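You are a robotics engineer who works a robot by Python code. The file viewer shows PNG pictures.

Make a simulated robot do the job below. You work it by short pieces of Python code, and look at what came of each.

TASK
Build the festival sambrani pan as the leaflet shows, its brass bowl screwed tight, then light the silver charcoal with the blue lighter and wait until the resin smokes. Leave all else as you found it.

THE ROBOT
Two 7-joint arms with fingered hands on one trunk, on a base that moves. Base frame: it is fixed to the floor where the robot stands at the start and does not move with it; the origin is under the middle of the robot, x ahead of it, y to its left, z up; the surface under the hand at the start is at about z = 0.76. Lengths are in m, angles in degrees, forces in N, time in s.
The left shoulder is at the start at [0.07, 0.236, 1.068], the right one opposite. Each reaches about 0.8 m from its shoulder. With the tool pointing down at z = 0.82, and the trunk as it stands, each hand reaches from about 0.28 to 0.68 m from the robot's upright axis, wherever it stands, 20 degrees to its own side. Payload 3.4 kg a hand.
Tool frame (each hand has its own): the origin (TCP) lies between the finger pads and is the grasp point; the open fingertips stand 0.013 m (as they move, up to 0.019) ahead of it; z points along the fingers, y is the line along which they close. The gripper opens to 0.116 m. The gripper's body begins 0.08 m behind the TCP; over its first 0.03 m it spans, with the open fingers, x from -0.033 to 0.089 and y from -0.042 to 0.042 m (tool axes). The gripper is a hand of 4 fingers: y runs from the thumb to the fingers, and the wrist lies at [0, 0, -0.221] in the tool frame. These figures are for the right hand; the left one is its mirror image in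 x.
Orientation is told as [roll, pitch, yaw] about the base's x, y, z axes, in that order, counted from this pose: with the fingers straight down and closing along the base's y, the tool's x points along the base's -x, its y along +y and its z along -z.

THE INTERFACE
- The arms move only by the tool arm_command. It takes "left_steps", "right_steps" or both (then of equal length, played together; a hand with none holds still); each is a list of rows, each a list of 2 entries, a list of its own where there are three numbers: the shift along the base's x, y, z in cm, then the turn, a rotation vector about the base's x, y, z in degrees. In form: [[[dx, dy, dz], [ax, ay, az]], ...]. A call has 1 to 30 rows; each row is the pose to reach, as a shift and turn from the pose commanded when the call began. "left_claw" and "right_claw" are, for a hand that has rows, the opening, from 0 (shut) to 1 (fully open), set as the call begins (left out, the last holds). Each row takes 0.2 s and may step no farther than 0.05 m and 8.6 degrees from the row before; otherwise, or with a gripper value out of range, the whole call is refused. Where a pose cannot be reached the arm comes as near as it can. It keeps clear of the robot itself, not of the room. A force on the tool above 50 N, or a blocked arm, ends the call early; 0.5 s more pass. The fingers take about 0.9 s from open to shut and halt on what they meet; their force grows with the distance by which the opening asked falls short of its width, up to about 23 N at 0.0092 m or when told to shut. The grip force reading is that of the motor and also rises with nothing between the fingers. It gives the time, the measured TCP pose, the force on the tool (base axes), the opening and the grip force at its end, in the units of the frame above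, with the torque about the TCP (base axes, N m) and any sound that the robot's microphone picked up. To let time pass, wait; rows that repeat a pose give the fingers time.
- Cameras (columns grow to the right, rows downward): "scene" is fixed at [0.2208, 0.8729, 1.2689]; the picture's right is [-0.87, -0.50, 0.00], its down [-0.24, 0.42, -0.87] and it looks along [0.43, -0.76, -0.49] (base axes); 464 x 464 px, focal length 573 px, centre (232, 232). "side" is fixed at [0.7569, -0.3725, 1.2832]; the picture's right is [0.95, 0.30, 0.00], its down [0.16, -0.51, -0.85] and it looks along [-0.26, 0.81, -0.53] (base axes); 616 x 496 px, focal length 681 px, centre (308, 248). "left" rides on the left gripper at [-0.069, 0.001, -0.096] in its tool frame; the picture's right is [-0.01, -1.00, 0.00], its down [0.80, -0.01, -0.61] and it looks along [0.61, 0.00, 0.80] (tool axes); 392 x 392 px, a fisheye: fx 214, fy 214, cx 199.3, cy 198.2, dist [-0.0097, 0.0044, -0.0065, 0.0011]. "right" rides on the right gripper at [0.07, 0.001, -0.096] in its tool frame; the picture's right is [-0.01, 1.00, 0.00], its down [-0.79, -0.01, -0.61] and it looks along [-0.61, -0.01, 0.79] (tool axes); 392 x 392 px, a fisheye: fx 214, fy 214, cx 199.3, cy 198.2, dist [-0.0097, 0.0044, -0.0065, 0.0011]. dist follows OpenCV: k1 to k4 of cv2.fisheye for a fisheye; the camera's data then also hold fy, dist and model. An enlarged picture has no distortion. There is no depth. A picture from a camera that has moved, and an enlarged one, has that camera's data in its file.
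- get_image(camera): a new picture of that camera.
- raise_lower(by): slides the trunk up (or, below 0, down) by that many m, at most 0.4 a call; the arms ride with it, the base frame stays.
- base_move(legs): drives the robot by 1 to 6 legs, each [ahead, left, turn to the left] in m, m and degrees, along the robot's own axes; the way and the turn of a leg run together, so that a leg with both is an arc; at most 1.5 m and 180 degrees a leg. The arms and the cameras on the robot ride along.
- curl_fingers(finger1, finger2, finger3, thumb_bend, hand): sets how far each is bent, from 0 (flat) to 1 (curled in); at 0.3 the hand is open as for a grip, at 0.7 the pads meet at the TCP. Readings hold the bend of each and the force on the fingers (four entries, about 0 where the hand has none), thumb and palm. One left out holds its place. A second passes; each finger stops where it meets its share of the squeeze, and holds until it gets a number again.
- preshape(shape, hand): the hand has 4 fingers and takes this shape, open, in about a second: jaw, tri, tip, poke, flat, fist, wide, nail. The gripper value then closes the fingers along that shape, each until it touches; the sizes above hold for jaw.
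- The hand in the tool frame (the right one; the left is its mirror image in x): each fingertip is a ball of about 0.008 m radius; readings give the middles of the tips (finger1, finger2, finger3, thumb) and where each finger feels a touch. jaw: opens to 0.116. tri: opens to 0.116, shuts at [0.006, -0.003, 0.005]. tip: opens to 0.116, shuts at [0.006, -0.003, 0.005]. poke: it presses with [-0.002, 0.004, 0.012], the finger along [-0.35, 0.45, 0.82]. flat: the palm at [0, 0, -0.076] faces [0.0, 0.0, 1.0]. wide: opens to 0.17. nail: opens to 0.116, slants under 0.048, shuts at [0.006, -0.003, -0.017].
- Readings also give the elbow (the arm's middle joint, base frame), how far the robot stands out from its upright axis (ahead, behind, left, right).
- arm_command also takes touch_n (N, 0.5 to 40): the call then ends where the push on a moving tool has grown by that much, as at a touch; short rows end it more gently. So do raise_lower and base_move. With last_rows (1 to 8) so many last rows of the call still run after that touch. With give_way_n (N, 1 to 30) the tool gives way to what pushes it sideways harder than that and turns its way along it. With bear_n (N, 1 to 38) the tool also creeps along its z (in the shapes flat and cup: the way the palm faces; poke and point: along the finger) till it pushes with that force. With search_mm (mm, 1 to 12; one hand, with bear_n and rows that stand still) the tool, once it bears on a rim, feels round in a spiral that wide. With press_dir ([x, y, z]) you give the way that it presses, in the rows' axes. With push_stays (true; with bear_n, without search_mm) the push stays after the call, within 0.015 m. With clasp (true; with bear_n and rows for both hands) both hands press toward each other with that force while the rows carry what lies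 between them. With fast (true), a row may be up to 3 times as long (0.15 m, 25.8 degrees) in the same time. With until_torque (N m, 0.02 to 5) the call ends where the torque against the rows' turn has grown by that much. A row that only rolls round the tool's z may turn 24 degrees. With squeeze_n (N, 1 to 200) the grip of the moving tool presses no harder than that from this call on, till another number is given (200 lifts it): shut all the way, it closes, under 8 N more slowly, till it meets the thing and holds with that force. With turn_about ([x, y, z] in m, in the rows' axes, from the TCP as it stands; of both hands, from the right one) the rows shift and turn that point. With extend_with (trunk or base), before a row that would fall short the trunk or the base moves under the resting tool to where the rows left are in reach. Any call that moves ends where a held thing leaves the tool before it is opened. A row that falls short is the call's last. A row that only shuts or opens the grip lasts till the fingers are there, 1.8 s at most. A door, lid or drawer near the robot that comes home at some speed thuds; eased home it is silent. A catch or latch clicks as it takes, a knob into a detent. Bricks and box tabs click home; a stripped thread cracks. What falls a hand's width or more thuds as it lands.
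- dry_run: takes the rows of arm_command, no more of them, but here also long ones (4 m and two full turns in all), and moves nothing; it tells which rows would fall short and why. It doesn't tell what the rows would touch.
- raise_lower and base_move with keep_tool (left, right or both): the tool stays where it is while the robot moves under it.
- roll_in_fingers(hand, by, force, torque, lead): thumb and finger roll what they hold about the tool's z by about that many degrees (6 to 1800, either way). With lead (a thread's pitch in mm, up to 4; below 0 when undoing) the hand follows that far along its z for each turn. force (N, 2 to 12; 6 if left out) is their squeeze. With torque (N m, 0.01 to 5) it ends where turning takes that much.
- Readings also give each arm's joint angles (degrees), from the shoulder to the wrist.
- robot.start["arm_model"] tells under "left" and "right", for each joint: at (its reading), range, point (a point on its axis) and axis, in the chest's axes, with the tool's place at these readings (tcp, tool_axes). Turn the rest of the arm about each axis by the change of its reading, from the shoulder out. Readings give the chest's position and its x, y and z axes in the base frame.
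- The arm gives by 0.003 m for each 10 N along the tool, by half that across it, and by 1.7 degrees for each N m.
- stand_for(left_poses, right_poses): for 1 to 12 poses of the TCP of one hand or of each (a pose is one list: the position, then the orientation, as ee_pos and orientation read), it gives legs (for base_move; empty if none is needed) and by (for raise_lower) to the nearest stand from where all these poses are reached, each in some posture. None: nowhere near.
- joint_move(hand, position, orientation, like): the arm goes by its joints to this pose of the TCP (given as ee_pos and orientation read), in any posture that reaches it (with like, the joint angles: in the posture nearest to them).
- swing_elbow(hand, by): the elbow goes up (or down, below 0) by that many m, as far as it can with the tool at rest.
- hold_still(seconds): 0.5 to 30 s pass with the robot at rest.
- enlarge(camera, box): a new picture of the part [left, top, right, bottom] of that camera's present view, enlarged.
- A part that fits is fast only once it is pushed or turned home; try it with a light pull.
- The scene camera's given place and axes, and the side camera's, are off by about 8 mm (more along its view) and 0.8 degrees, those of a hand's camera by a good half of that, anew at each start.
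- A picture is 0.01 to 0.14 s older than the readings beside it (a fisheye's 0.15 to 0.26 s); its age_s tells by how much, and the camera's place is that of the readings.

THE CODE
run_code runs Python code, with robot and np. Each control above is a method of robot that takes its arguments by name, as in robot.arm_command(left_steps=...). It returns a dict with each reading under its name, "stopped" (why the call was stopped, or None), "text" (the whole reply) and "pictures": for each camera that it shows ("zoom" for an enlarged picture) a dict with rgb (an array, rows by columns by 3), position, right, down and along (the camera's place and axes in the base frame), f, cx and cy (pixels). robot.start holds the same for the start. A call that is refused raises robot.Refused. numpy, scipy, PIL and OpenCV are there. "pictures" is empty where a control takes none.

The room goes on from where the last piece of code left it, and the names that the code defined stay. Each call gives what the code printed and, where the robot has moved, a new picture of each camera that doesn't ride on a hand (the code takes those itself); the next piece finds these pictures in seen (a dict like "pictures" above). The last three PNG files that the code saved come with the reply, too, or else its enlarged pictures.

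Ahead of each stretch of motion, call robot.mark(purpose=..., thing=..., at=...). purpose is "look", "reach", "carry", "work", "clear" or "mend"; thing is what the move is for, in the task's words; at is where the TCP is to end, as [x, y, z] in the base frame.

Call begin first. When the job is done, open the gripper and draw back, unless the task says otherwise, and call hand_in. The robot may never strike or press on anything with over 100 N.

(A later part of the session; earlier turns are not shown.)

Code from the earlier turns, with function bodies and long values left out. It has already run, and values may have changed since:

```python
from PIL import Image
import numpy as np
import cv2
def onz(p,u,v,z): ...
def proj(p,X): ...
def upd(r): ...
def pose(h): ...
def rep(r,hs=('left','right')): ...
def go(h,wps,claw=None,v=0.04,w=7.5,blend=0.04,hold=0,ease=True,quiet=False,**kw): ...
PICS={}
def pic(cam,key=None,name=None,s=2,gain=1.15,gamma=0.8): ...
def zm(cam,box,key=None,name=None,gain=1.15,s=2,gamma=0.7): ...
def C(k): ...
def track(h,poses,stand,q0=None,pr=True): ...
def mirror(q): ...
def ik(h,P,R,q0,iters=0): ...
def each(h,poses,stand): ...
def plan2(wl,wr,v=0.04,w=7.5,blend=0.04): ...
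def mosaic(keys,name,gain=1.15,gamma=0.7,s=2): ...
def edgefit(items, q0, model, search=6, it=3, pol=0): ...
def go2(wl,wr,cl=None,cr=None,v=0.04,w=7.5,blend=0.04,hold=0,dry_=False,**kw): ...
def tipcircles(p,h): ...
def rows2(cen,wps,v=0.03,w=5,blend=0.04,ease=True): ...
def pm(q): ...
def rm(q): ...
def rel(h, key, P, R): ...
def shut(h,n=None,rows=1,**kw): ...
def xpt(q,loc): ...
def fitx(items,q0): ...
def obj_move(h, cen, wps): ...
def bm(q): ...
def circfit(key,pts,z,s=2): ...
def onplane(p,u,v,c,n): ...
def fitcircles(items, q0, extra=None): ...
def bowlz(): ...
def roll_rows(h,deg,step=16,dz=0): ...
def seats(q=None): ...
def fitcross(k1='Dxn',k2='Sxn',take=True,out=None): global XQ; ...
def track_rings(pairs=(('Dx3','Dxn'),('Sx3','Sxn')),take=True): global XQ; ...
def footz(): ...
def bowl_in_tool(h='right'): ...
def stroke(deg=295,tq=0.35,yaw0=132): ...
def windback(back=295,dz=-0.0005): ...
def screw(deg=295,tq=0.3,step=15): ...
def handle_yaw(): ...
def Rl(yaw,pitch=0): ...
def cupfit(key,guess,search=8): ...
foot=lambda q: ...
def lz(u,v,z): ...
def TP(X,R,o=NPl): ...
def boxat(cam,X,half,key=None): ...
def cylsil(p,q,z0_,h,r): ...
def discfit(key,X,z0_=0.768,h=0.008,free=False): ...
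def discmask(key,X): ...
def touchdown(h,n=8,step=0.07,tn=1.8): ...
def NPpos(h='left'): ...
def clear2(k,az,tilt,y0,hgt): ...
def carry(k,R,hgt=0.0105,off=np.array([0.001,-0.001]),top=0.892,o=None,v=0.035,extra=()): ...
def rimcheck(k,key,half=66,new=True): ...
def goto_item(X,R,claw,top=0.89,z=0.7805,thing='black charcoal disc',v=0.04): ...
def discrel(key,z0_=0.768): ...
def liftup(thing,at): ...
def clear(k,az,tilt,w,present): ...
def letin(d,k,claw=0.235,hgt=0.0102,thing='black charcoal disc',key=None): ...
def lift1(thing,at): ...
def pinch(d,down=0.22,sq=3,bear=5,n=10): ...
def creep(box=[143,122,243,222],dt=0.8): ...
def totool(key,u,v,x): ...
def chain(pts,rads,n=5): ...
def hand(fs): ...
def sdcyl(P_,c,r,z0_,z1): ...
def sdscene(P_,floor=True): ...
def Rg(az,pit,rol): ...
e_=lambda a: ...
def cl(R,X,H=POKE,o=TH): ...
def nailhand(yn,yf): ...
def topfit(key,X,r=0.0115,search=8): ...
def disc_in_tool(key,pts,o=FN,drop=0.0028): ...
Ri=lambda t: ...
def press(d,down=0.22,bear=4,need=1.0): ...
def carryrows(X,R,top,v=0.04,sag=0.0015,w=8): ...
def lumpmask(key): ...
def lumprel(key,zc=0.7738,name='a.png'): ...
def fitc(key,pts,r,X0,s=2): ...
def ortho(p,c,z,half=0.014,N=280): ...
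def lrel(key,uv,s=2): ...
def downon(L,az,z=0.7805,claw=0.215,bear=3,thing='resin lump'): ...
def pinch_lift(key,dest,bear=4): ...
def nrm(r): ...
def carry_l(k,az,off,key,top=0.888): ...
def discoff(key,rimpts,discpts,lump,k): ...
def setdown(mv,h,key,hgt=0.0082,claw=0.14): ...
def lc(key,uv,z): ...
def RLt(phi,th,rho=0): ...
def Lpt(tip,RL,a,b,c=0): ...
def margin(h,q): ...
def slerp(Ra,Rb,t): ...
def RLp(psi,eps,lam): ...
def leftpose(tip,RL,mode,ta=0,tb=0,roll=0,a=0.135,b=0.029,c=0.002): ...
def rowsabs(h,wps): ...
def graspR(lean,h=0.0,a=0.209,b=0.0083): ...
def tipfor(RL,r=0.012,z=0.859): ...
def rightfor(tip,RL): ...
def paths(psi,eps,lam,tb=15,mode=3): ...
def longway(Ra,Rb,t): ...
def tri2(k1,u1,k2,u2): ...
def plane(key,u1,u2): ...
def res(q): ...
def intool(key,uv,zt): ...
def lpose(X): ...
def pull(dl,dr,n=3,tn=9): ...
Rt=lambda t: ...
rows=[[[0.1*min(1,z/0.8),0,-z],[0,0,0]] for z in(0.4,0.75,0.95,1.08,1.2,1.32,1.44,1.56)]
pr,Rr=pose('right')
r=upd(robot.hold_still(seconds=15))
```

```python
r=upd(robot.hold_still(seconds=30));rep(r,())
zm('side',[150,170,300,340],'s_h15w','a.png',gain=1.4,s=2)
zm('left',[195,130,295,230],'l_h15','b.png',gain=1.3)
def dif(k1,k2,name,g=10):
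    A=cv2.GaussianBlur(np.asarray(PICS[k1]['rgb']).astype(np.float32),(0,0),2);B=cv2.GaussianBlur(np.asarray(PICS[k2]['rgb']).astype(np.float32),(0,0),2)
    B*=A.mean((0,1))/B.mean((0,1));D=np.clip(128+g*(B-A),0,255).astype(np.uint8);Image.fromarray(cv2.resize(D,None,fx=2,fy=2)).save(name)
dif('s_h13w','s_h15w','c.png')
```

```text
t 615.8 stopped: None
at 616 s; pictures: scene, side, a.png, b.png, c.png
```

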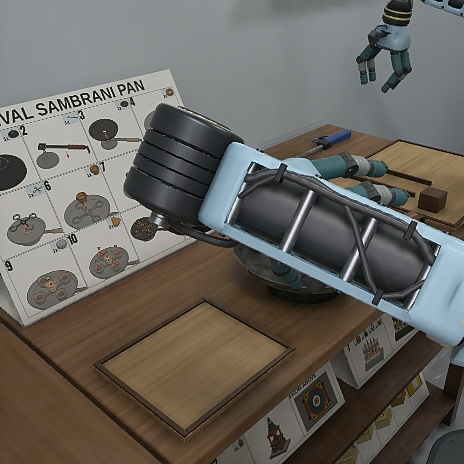

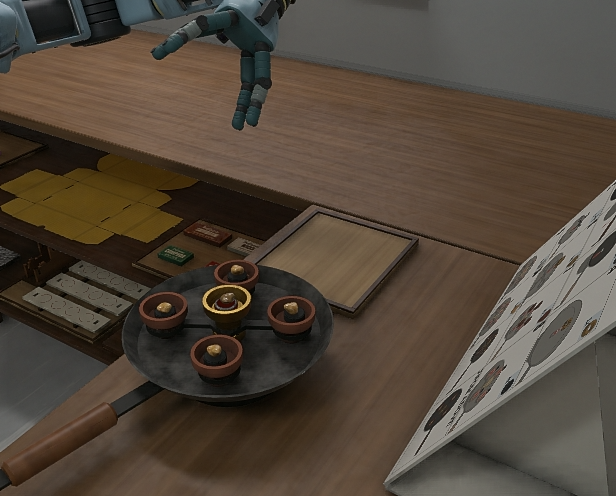

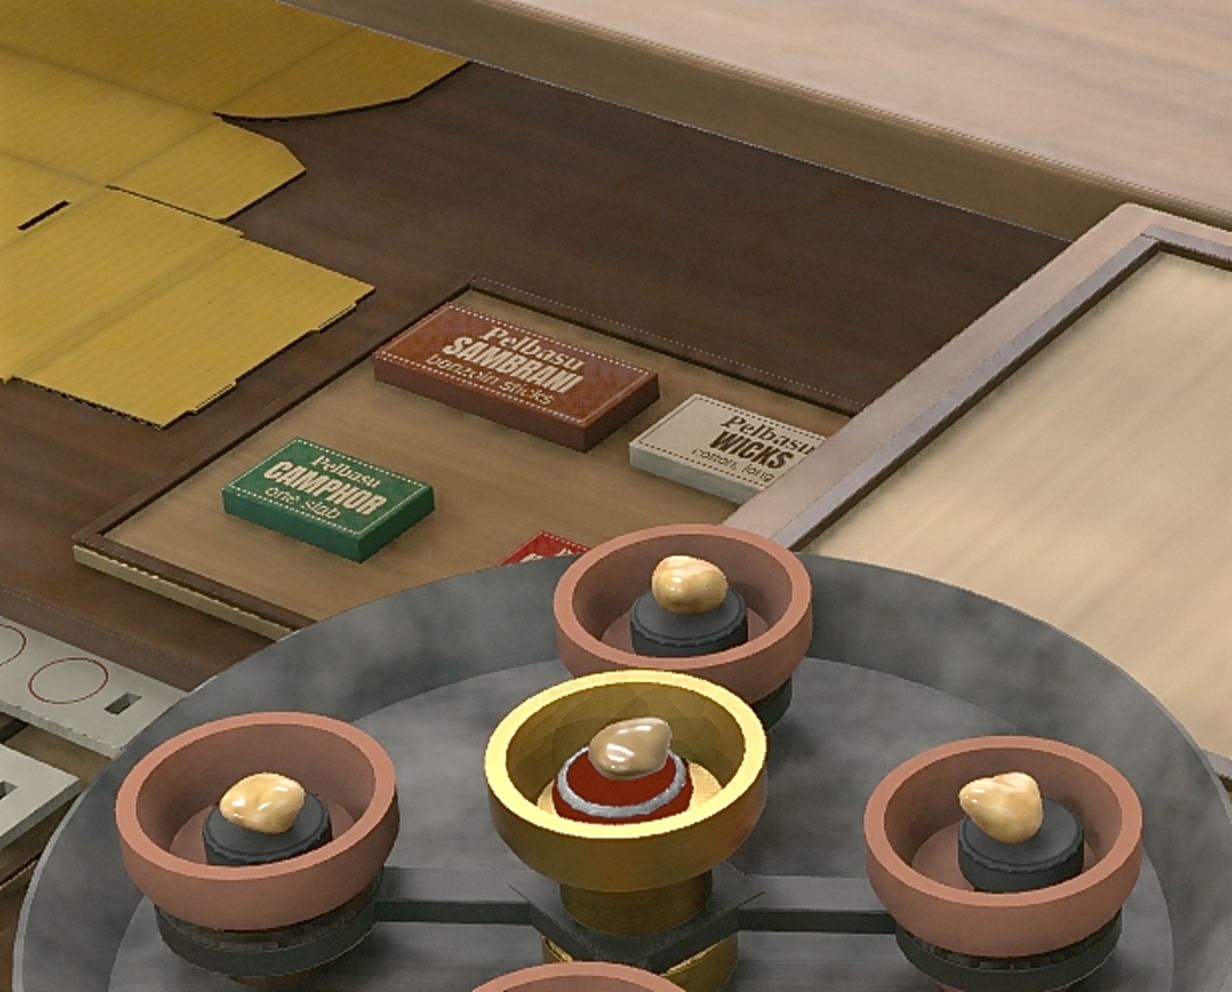

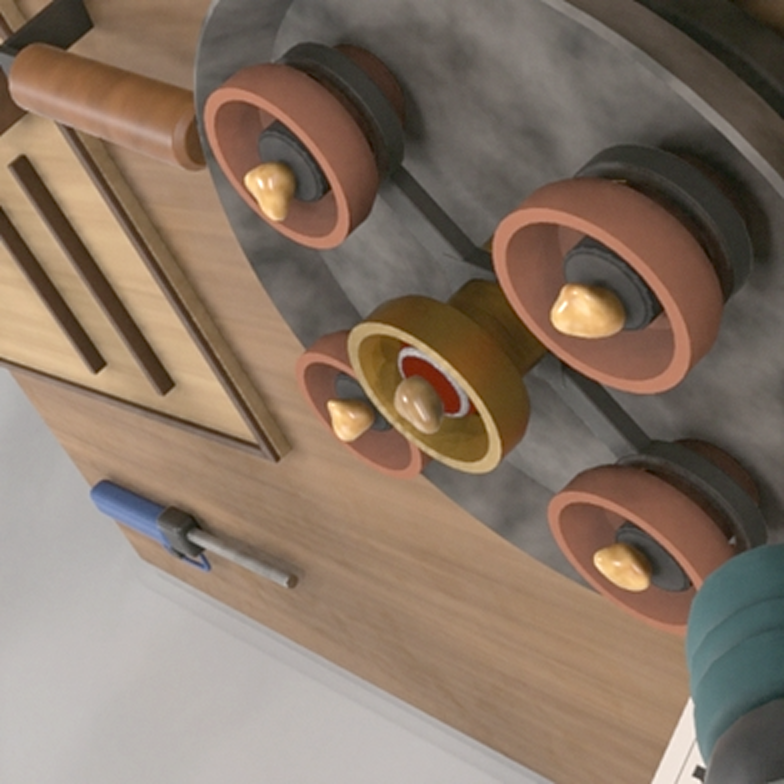

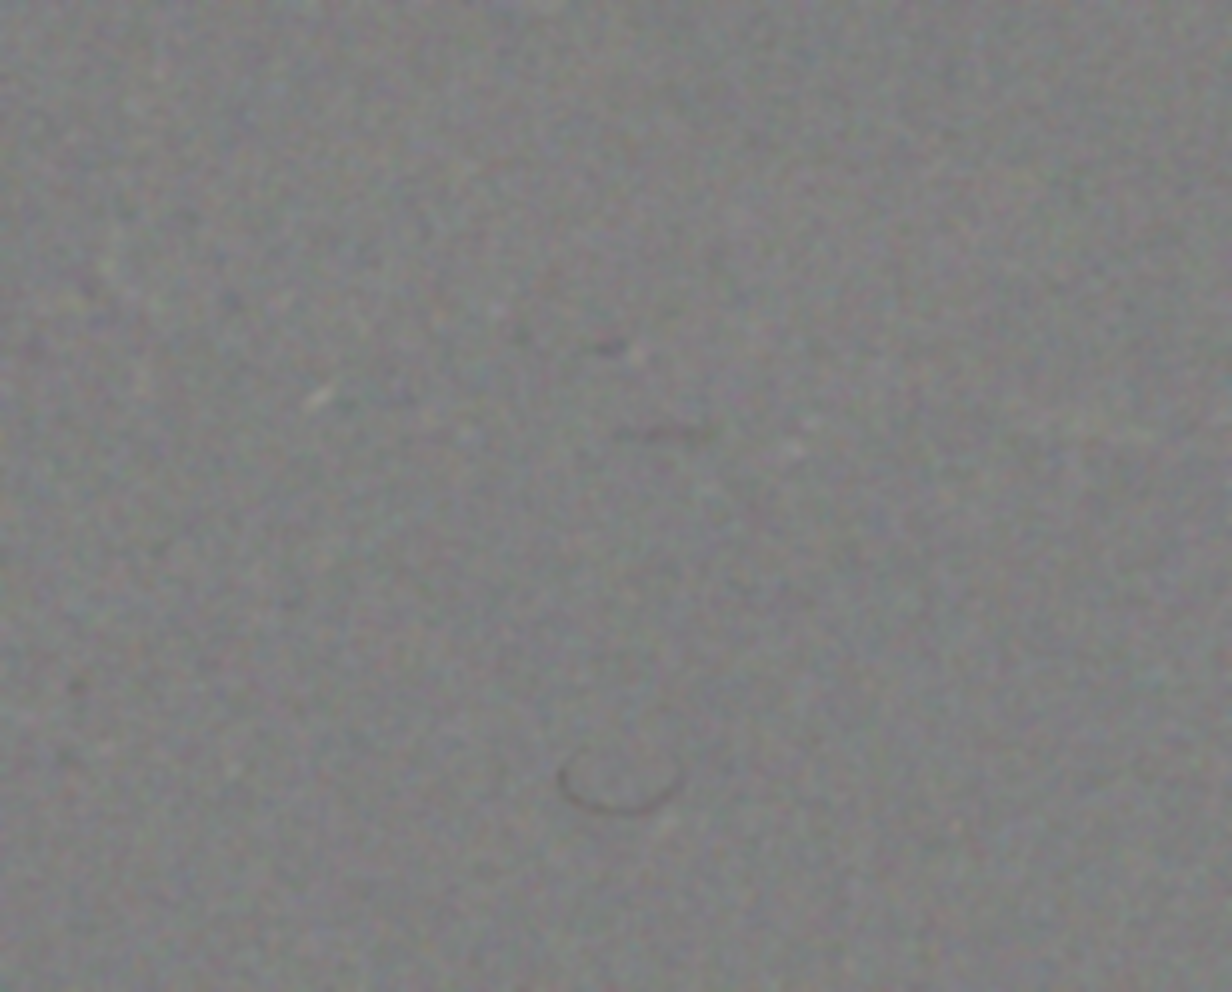

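```python
def col(key,X,rad=0.002):
    p=C(key);u=proj(p,X);r_=max(2,int(rad*p['f']/np.linalg.norm(np.array(X)-p['position'])));a=np.asarray(p['rgb']).astype(float)
    return np.median(a[int(u[1])-r_:int(u[1])+r_+1,int(u[0])-r_:int(u[0])+r_+1].reshape(-1,3),0)
pS=C('s_h10');Xl=onz(pS,660/2,550/2,0.856);Xe=onz(pS,600/2,630/2,0.850);Xr=onz(pS,600/2,670/2,0.8495);X1=onz(pS,760/2,215/2,0.843)
for k in('s_h2','s_h4','s_h5','s_h6','s_h7','s_h8','s_h9','s_h10','s_h11w','s_h12w','s_h13w','s_h14w','s_h15w'):
    print(k,'lump',col(k,Xl,0.0015),'ember',col(k,Xe,0.001),'ring',col(k,Xr,0.0004),'ref lump',col(k,X1,0.0015))
zm('side',[185,255,270,335],'s_h16','a.png',gain=1.3,s=2)
pic('side','s_h16f','b.png',gain=1.4)
zm('left',[150,120,290,260],'l_h16','c.png',gain=1.2)
```

```text
s_h2 lump [110.  85.  47.] ember [56. 55. 50.] ring [70. 72. 71.] ref lump [54. 35. 15.]
s_h4 lump [110.  85.  47.] ember [57. 54. 50.] ring [71. 73. 72.] ref lump [53. 35. 15.]
s_h5 lump [110.  84.  47.] ember [55. 54. 50.] ring [71. 74. 71.] ref lump [52. 35. 15.]
s_h6 lump [110.  84.  47.] ember [56. 55. 50.] ring [70. 73. 71.] ref lump [54. 36. 16.]
s_h7 lump [107.  82.  46.] ember [55. 53. 48.] ring [66. 68. 68.] ref lump [55. 35. 15.]
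s_h8 lump [98. 76. 43.] ember [53. 51. 48.] ring [67. 69. 68.] ref lump [54. 36. 15.]
s_h9 lump [80. 63. 37.] ember [51.  9.  2.] ring [61. 64. 62.] ref lump [55. 36. 15.]
s_h10 lump [77. 60. 36.] ember [51.  9.  2.] ring [63. 66. 64.] ref lump [54. 36. 15.]
s_h11w lump [68. 53. 31.] ember [51. 10.  2.] ring [46. 39. 37.] ref lump [51. 36. 18.]
s_h12w lump [73. 57. 34.] ember [51. 10.  2.] ring [77. 74. 71.] ref lump [48. 33. 16.]
s_h13w lump [75. 59. 36.] ember [51.  9.  1.] ring [66. 67. 65.] ref lump [56. 40. 20.]
s_h14w lump [75. 59. 36.] ember [51.  9.  2.] ring [66. 65. 65.] ref lump [56. 40. 20.]
s_h15w lump [75. 59. 35.] ember [51.  9.  2.] ring [65. 65. 63.] ref lump [56. 40. 20.]
at 616 s; pictures: a.png, b.png, c.png
```

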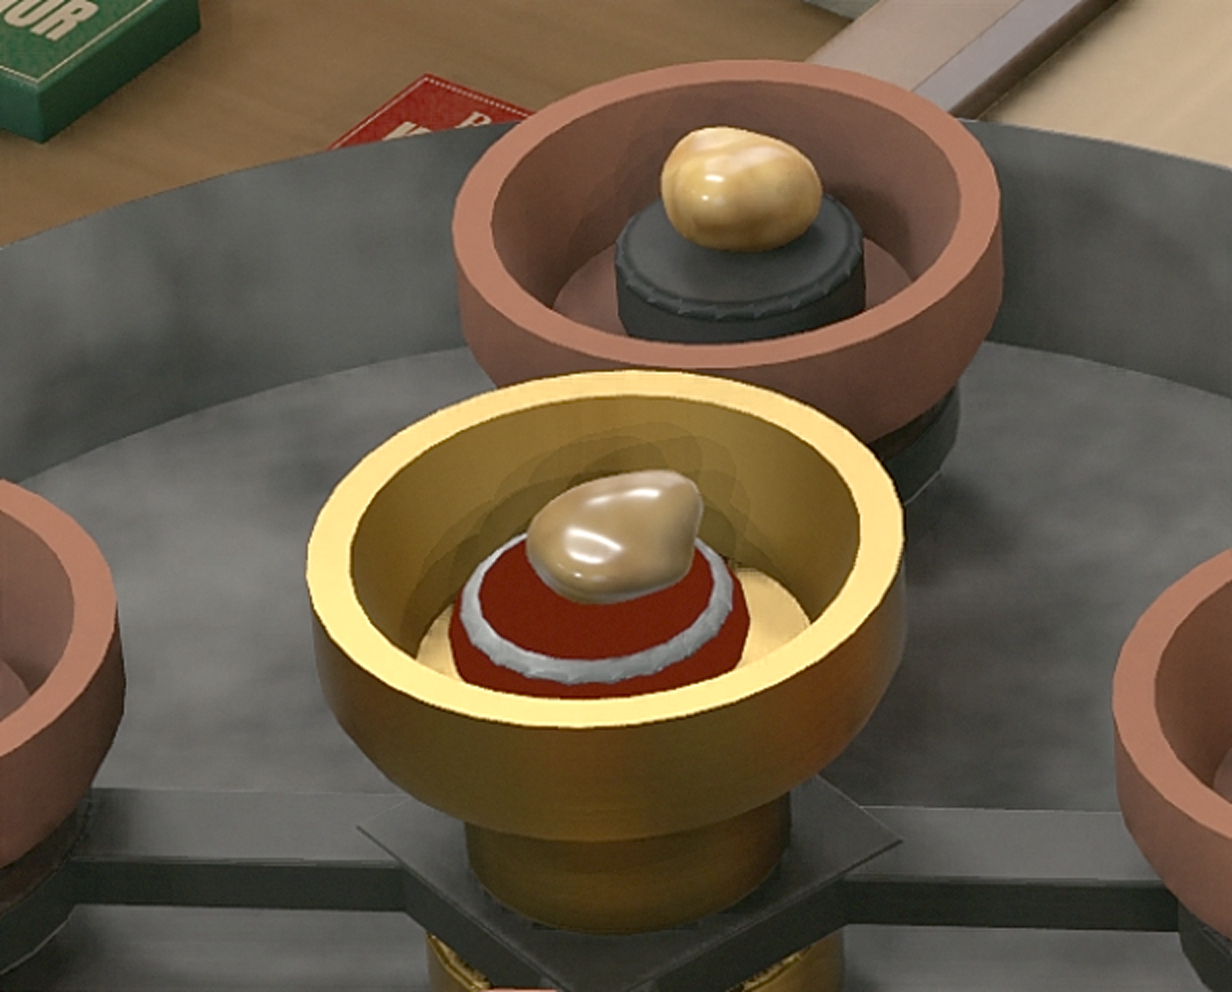

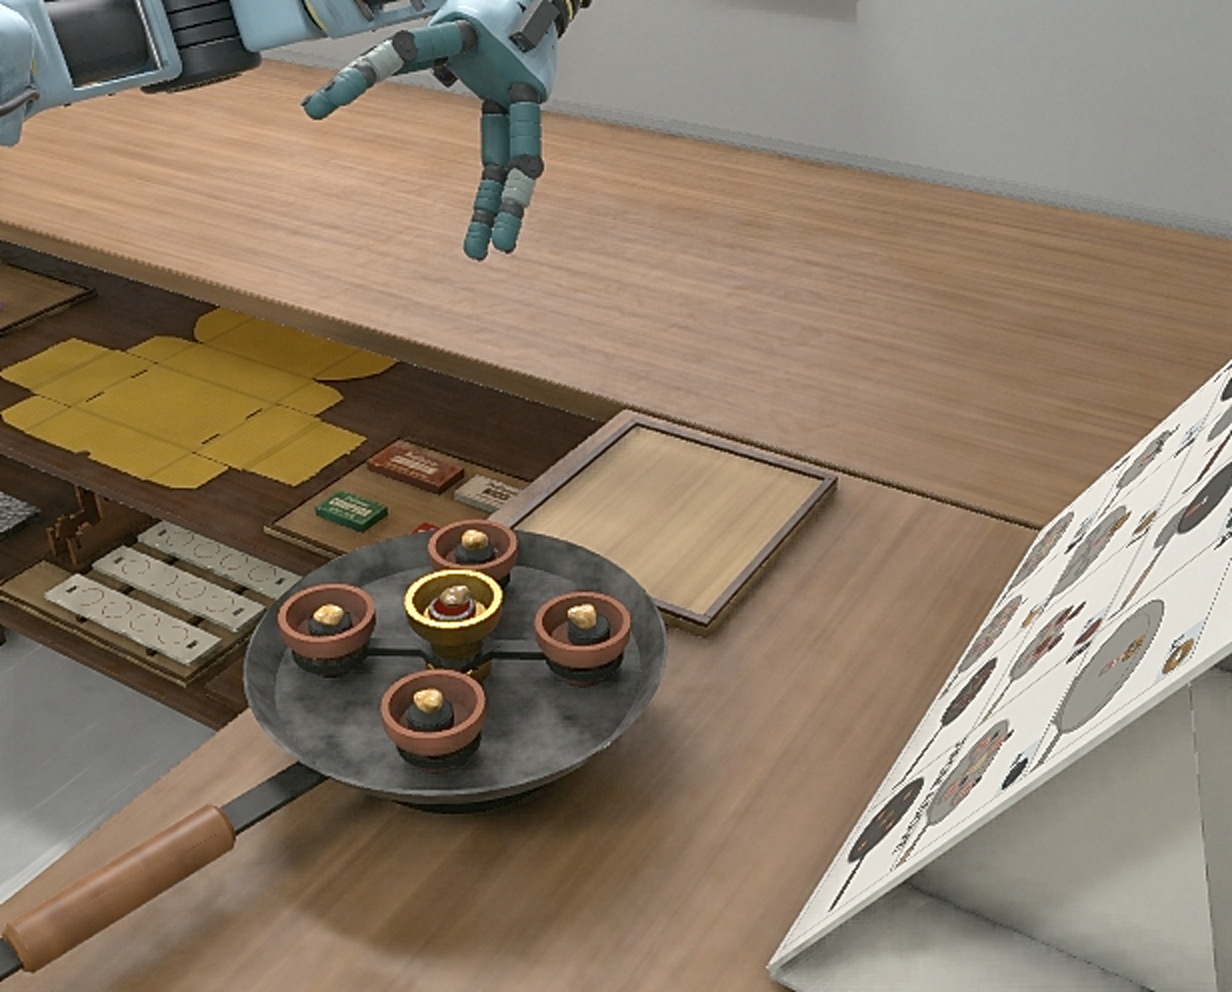

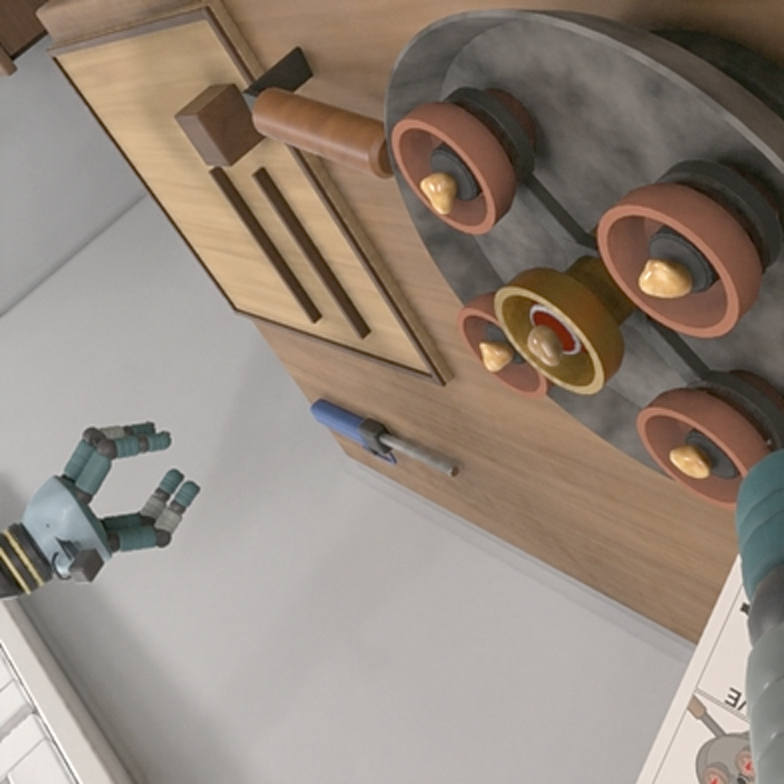

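```python
def chg(k1,k2):
    A=cv2.GaussianBlur(np.asarray(PICS[k1]['rgb']).astype(np.float32),(0,0),3);B=cv2.GaussianBlur(np.asarray(PICS[k2]['rgb']).astype(np.float32),(0,0),3)
    B*=A.mean((0,1))/B.mean((0,1));return float(np.abs(B-A).mean(2).max())
for i in range(4):
    r=upd(robot.hold_still(seconds=20));rep(r,())
    k=f's_w{i}';zm('side',[150,170,300,340],k,'a.png',gain=1.4,s=2)
    c=chg('s_h15w',k);print(k,round(c,1),col(k,Xl,0.0015),col(k,Xe,0.001),col(k,Xr,0.0004))
    if c>4: break
dif('s_h15w',k,'c.png');zm('left',[150,120,290,260],'l_w','b.png',gain=1.2)
```

```text
t 635.8 stopped: None
s_w0 3.1 [75. 59. 35.] [51.  9.  2.] [64. 65. 63.]
t 655.8 stopped: None
s_w1 1.2 [75. 59. 36.] [51. 10.  1.] [64. 64. 62.]
t 675.8 stopped: None
s_w2 3.2 [75. 58. 35.] [51. 10.  2.] [64. 63. 61.]
t 695.8 stopped: None
s_w3 23.4 [49. 40. 28.] [51.  9.  2.] [63. 63. 61.]
at 696 s; pictures: scene, side, a.png, c.png, b.png
```

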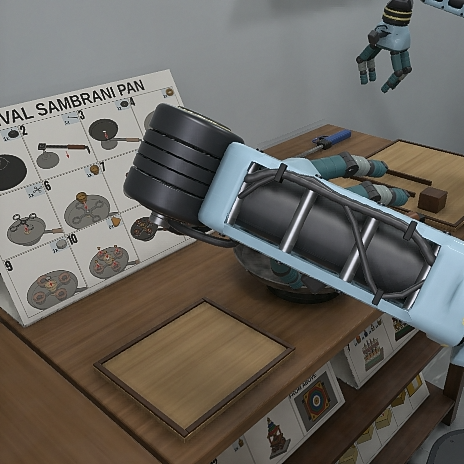

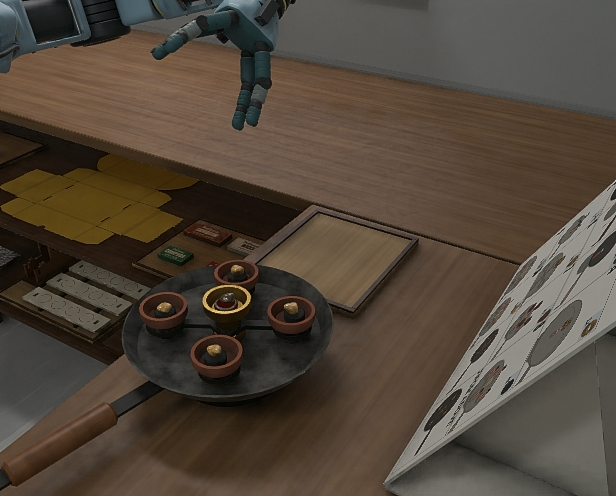

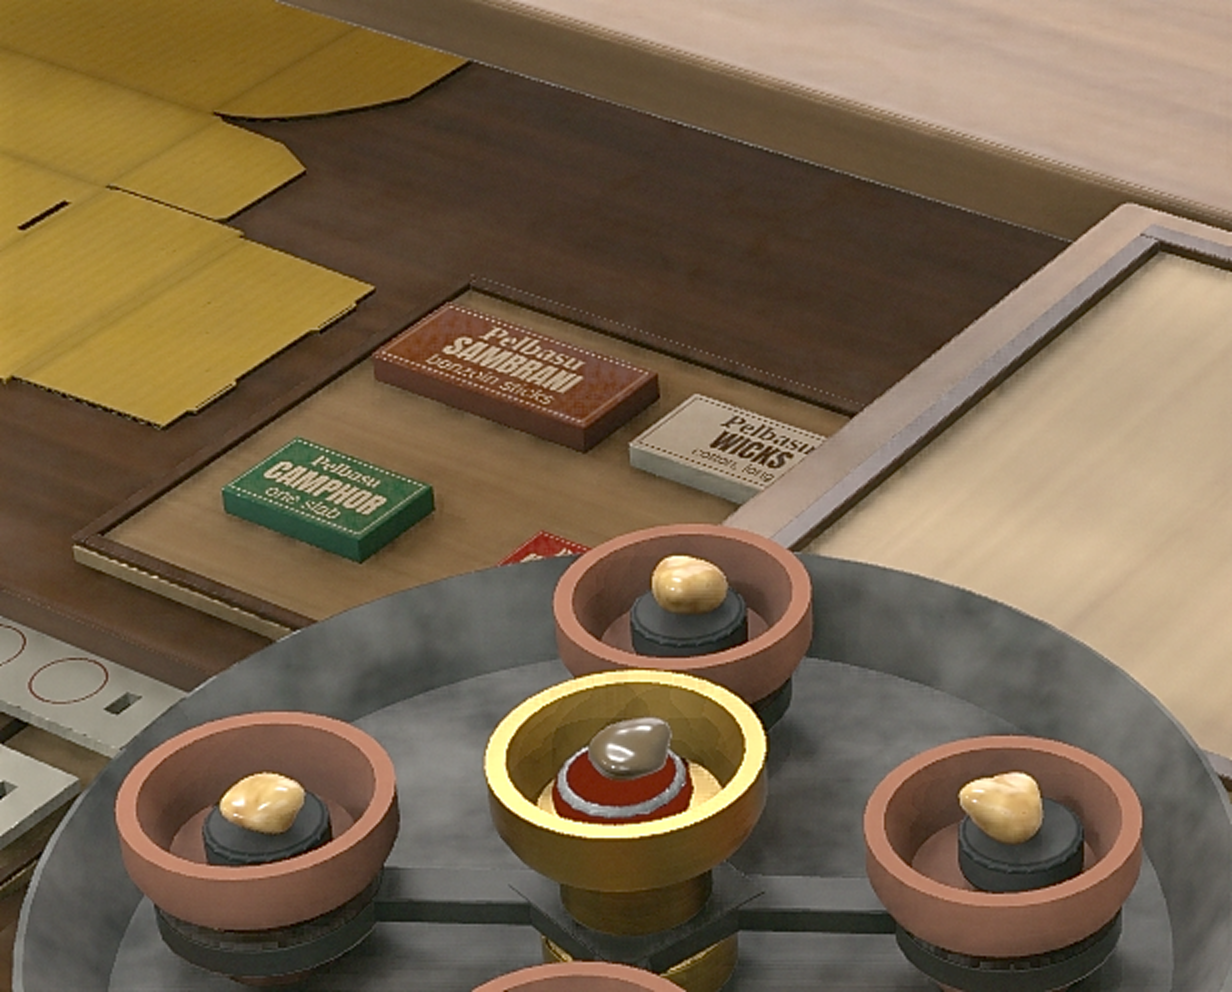

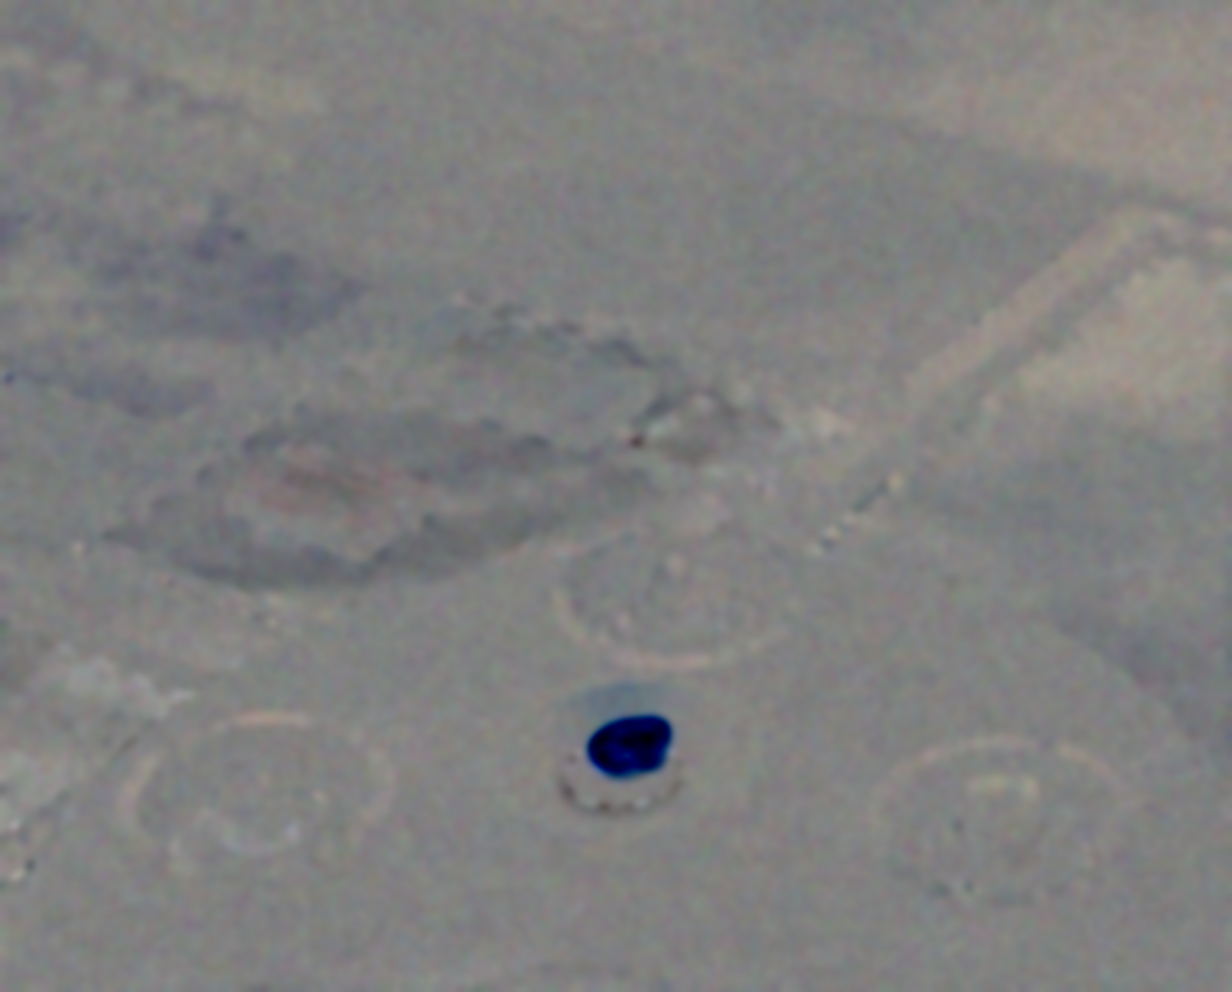

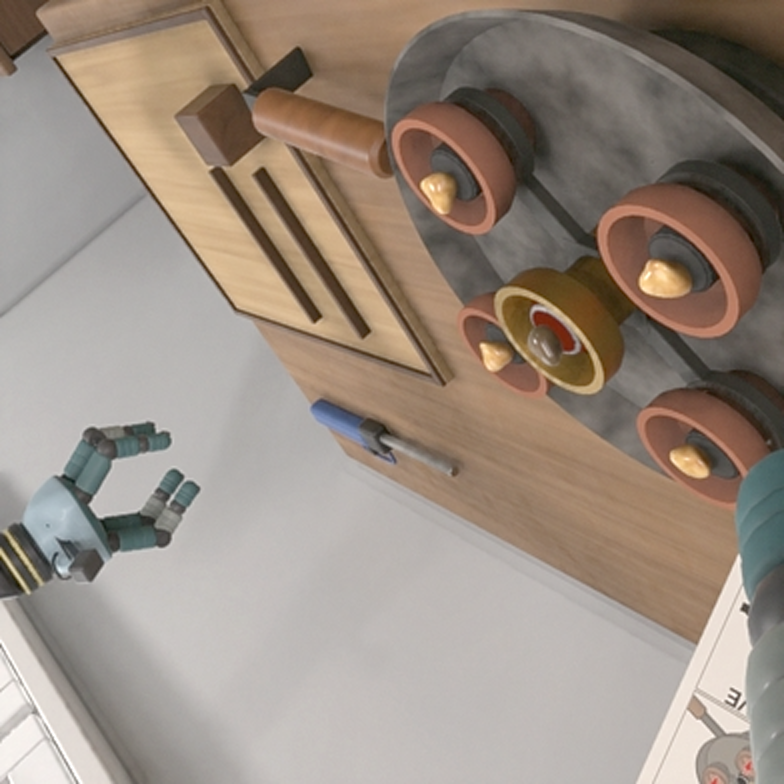

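```python
prev='s_w3'
def chg2(k1,k2):
    A=cv2.GaussianBlur(np.asarray(PICS[k1]['rgb']).astype(np.float32),(0,0),3);B=cv2.GaussianBlur(np.asarray(PICS[k2]['rgb']).astype(np.float32),(0,0),3)
    B*=A.mean((0,1))/B.mean((0,1));D=np.abs(B-A).mean(2);D[345:410,270:350]=0;return float(D.max())
for i in range(3):
    r=upd(robot.hold_still(seconds=10));rep(r,())
    k=f's_x{i}';zm('side',[150,170,300,340],k,'a.png',gain=1.4,s=2)
    c=chg2(prev,k);print(k,round(c,1),col(k,Xl,0.0015),col(k,Xe,0.001),col(k,Xr,0.0004))
    if c>5: break
dif(prev,k,'c.png');zm('left',[150,120,290,260],'l_x','b.png',gain=1.2)
```

```text
t 705.8 stopped: None
s_x0 3.3 [49. 40. 28.] [51.  9.  2.] [62. 62. 60.]
t 715.8 stopped: None
s_x1 7.0 [49. 40. 28.] [51. 10.  2.] [64. 63. 63.]
at 716 s; pictures: scene, side, a.png, c.png, b.png
```

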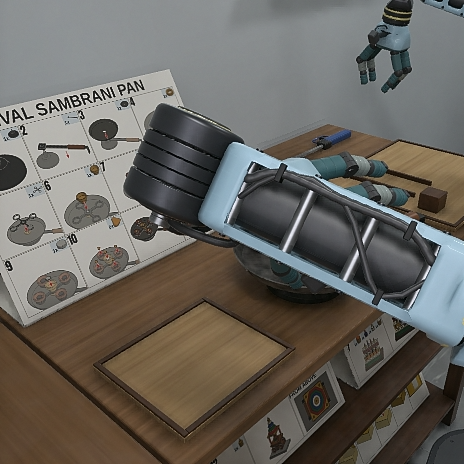

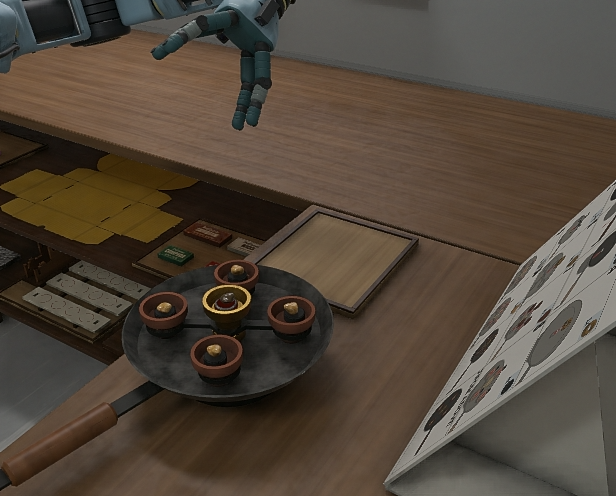

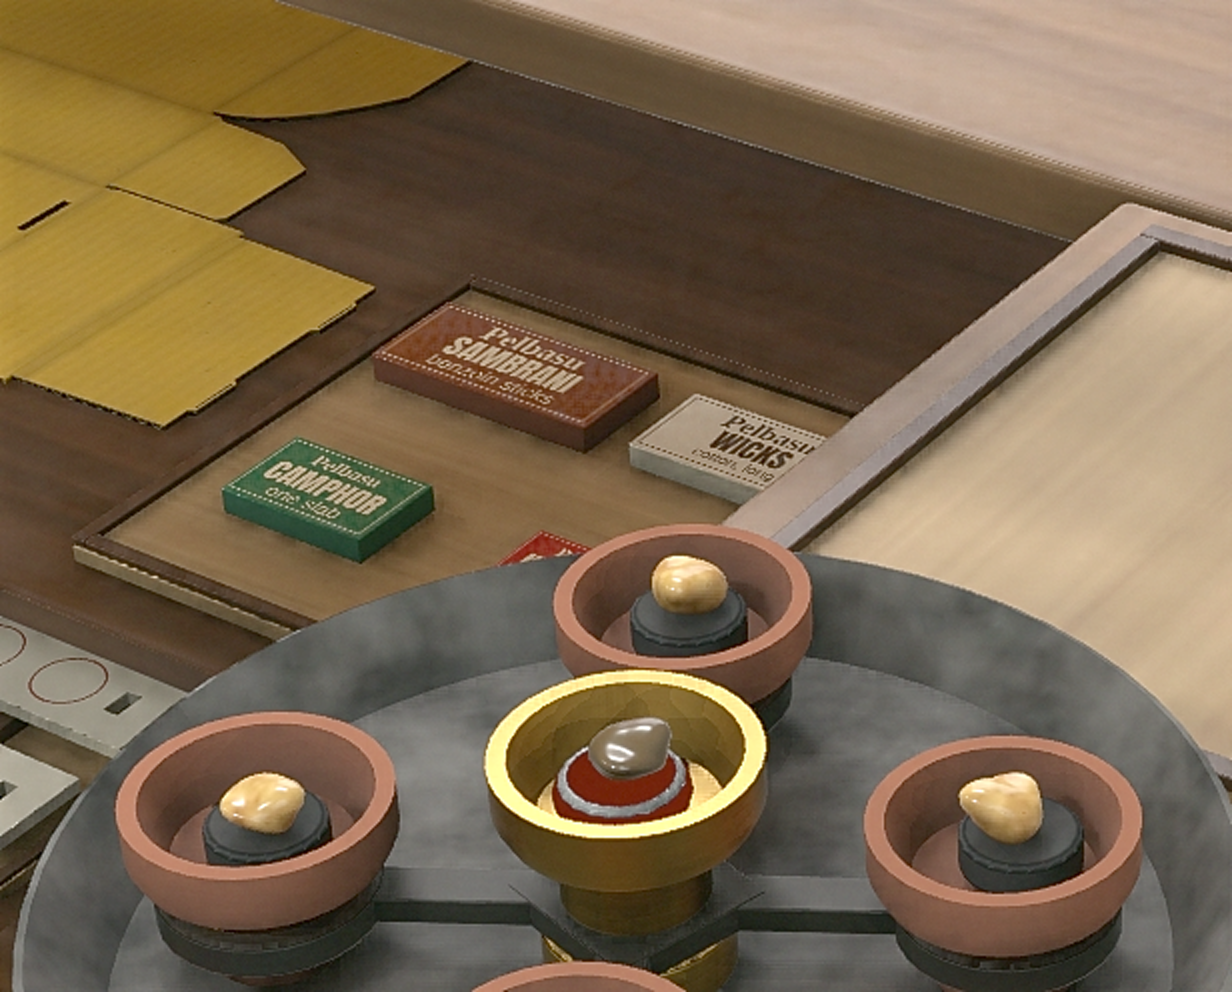

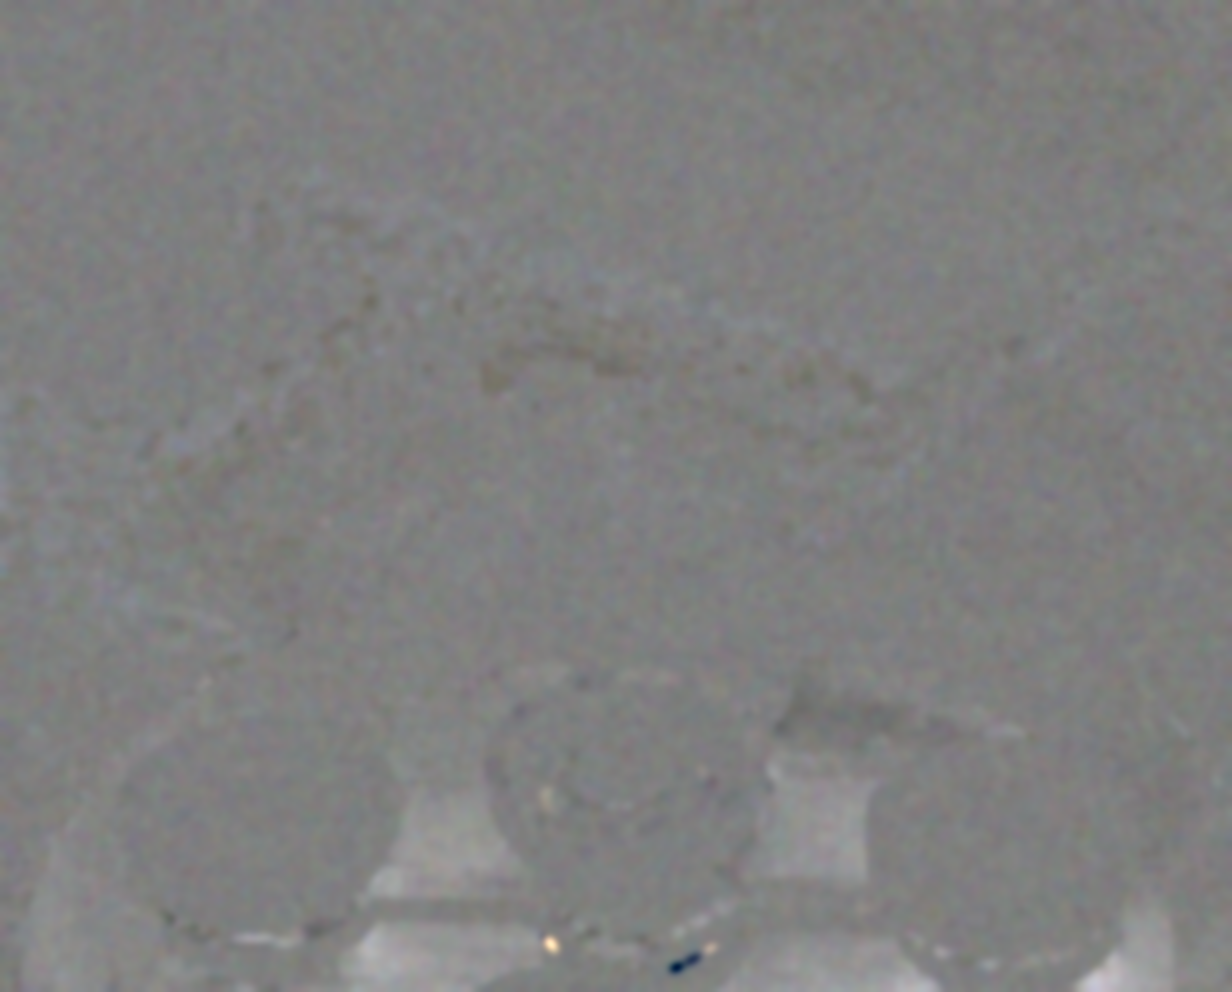

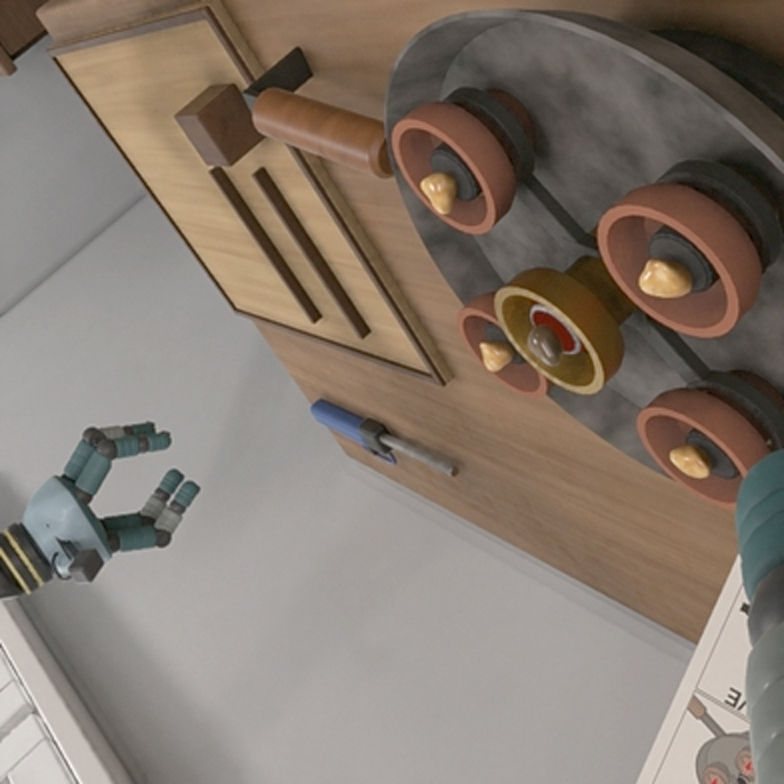

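```python
ser={'side':[],'left':[],'scene':[]}
for i in range(6):
    r=upd(robot.hold_still(seconds=1.3))
    for cam in ser: ser[cam].append(np.asarray(pic(cam)['rgb']).astype(np.float32))
print(r['time_s'])
for cam,nm in zip(ser,('a.png','b.png','c.png')):
    S_=np.array([cv2.GaussianBlur(a,(0,0),1.2) for a in ser[cam]]);S_*=(S_.mean((0,1,2))/S_.mean((1,2)))[:,None,None,:]
    D=(S_.max(0)-S_.min(0)).mean(2);print(cam,D.max(),np.unravel_index(D.argmax(),D.shape))
    im=np.hstack([np.clip(255*(S_.mean(0)/255)**0.7*1.3,0,255),np.repeat(np.clip(D*20,0,255)[...,None],3,2)]).astype(np.uint8);Image.fromarray(im).save(nm)
```

```text
723.6
side 6.5180306 (np.int64(51), np.int64(151))
left 15.865494 (np.int64(220), np.int64(6))
scene 13.626882 (np.int64(378), np.int64(463))
at 724 s; pictures: scene, side, a.png, b.png, c.png
```

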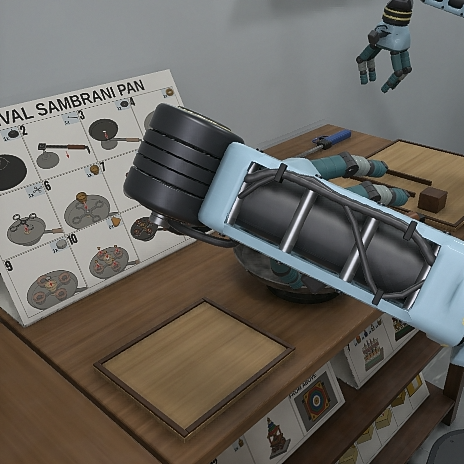

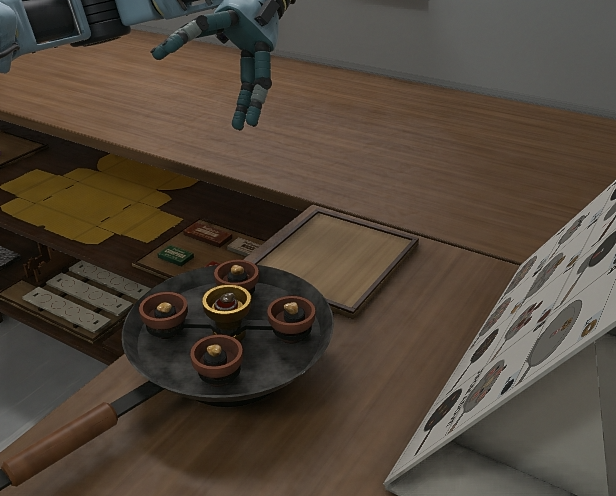

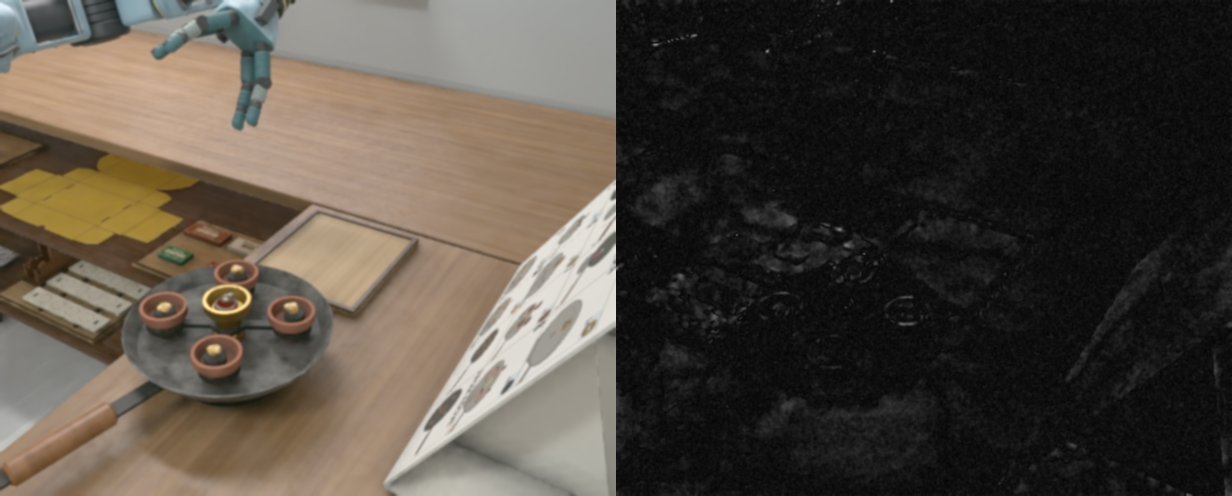

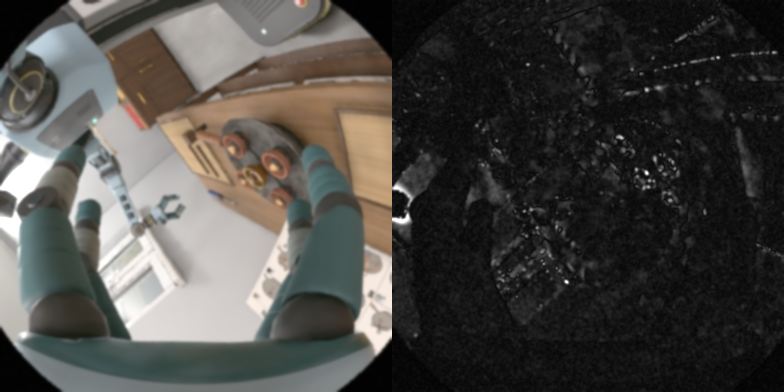

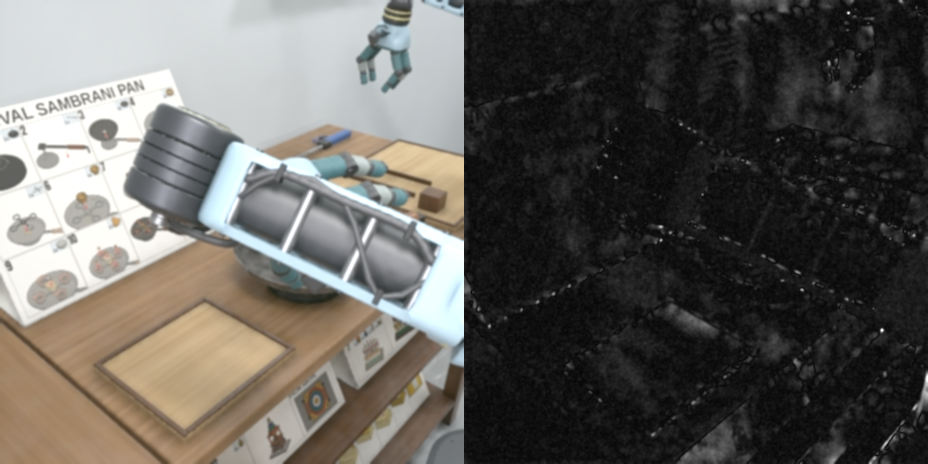

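```python
for i in range(2):
    r=upd(robot.hold_still(seconds=30));rep(r,())
    k=f's_y{i}';zm('side',[150,170,300,340],k)
    print(k,round(chg2('s_x1',k),1),col(k,Xl,0.0015),col(k,Xe,0.001),col(k,Xr,0.0004))
dif('s_x1',k,'c.png');zm('side',[180,215,280,325],'s_yz','a.png',gain=1.4,s=2);zm('left',[205,140,285,220],'l_y','b.png',gain=1.2)
```

```text
t 753.6 stopped: None
s_y0 7.1 [49. 40. 28.] [54. 10.  2.] [62. 61. 61.]
t 783.6 stopped: None
s_y1 6.9 [49. 40. 28.] [58. 10.  1.] [62. 61. 60.]
at 784 s; pictures: scene, side, c.png, a.png, b.png
```

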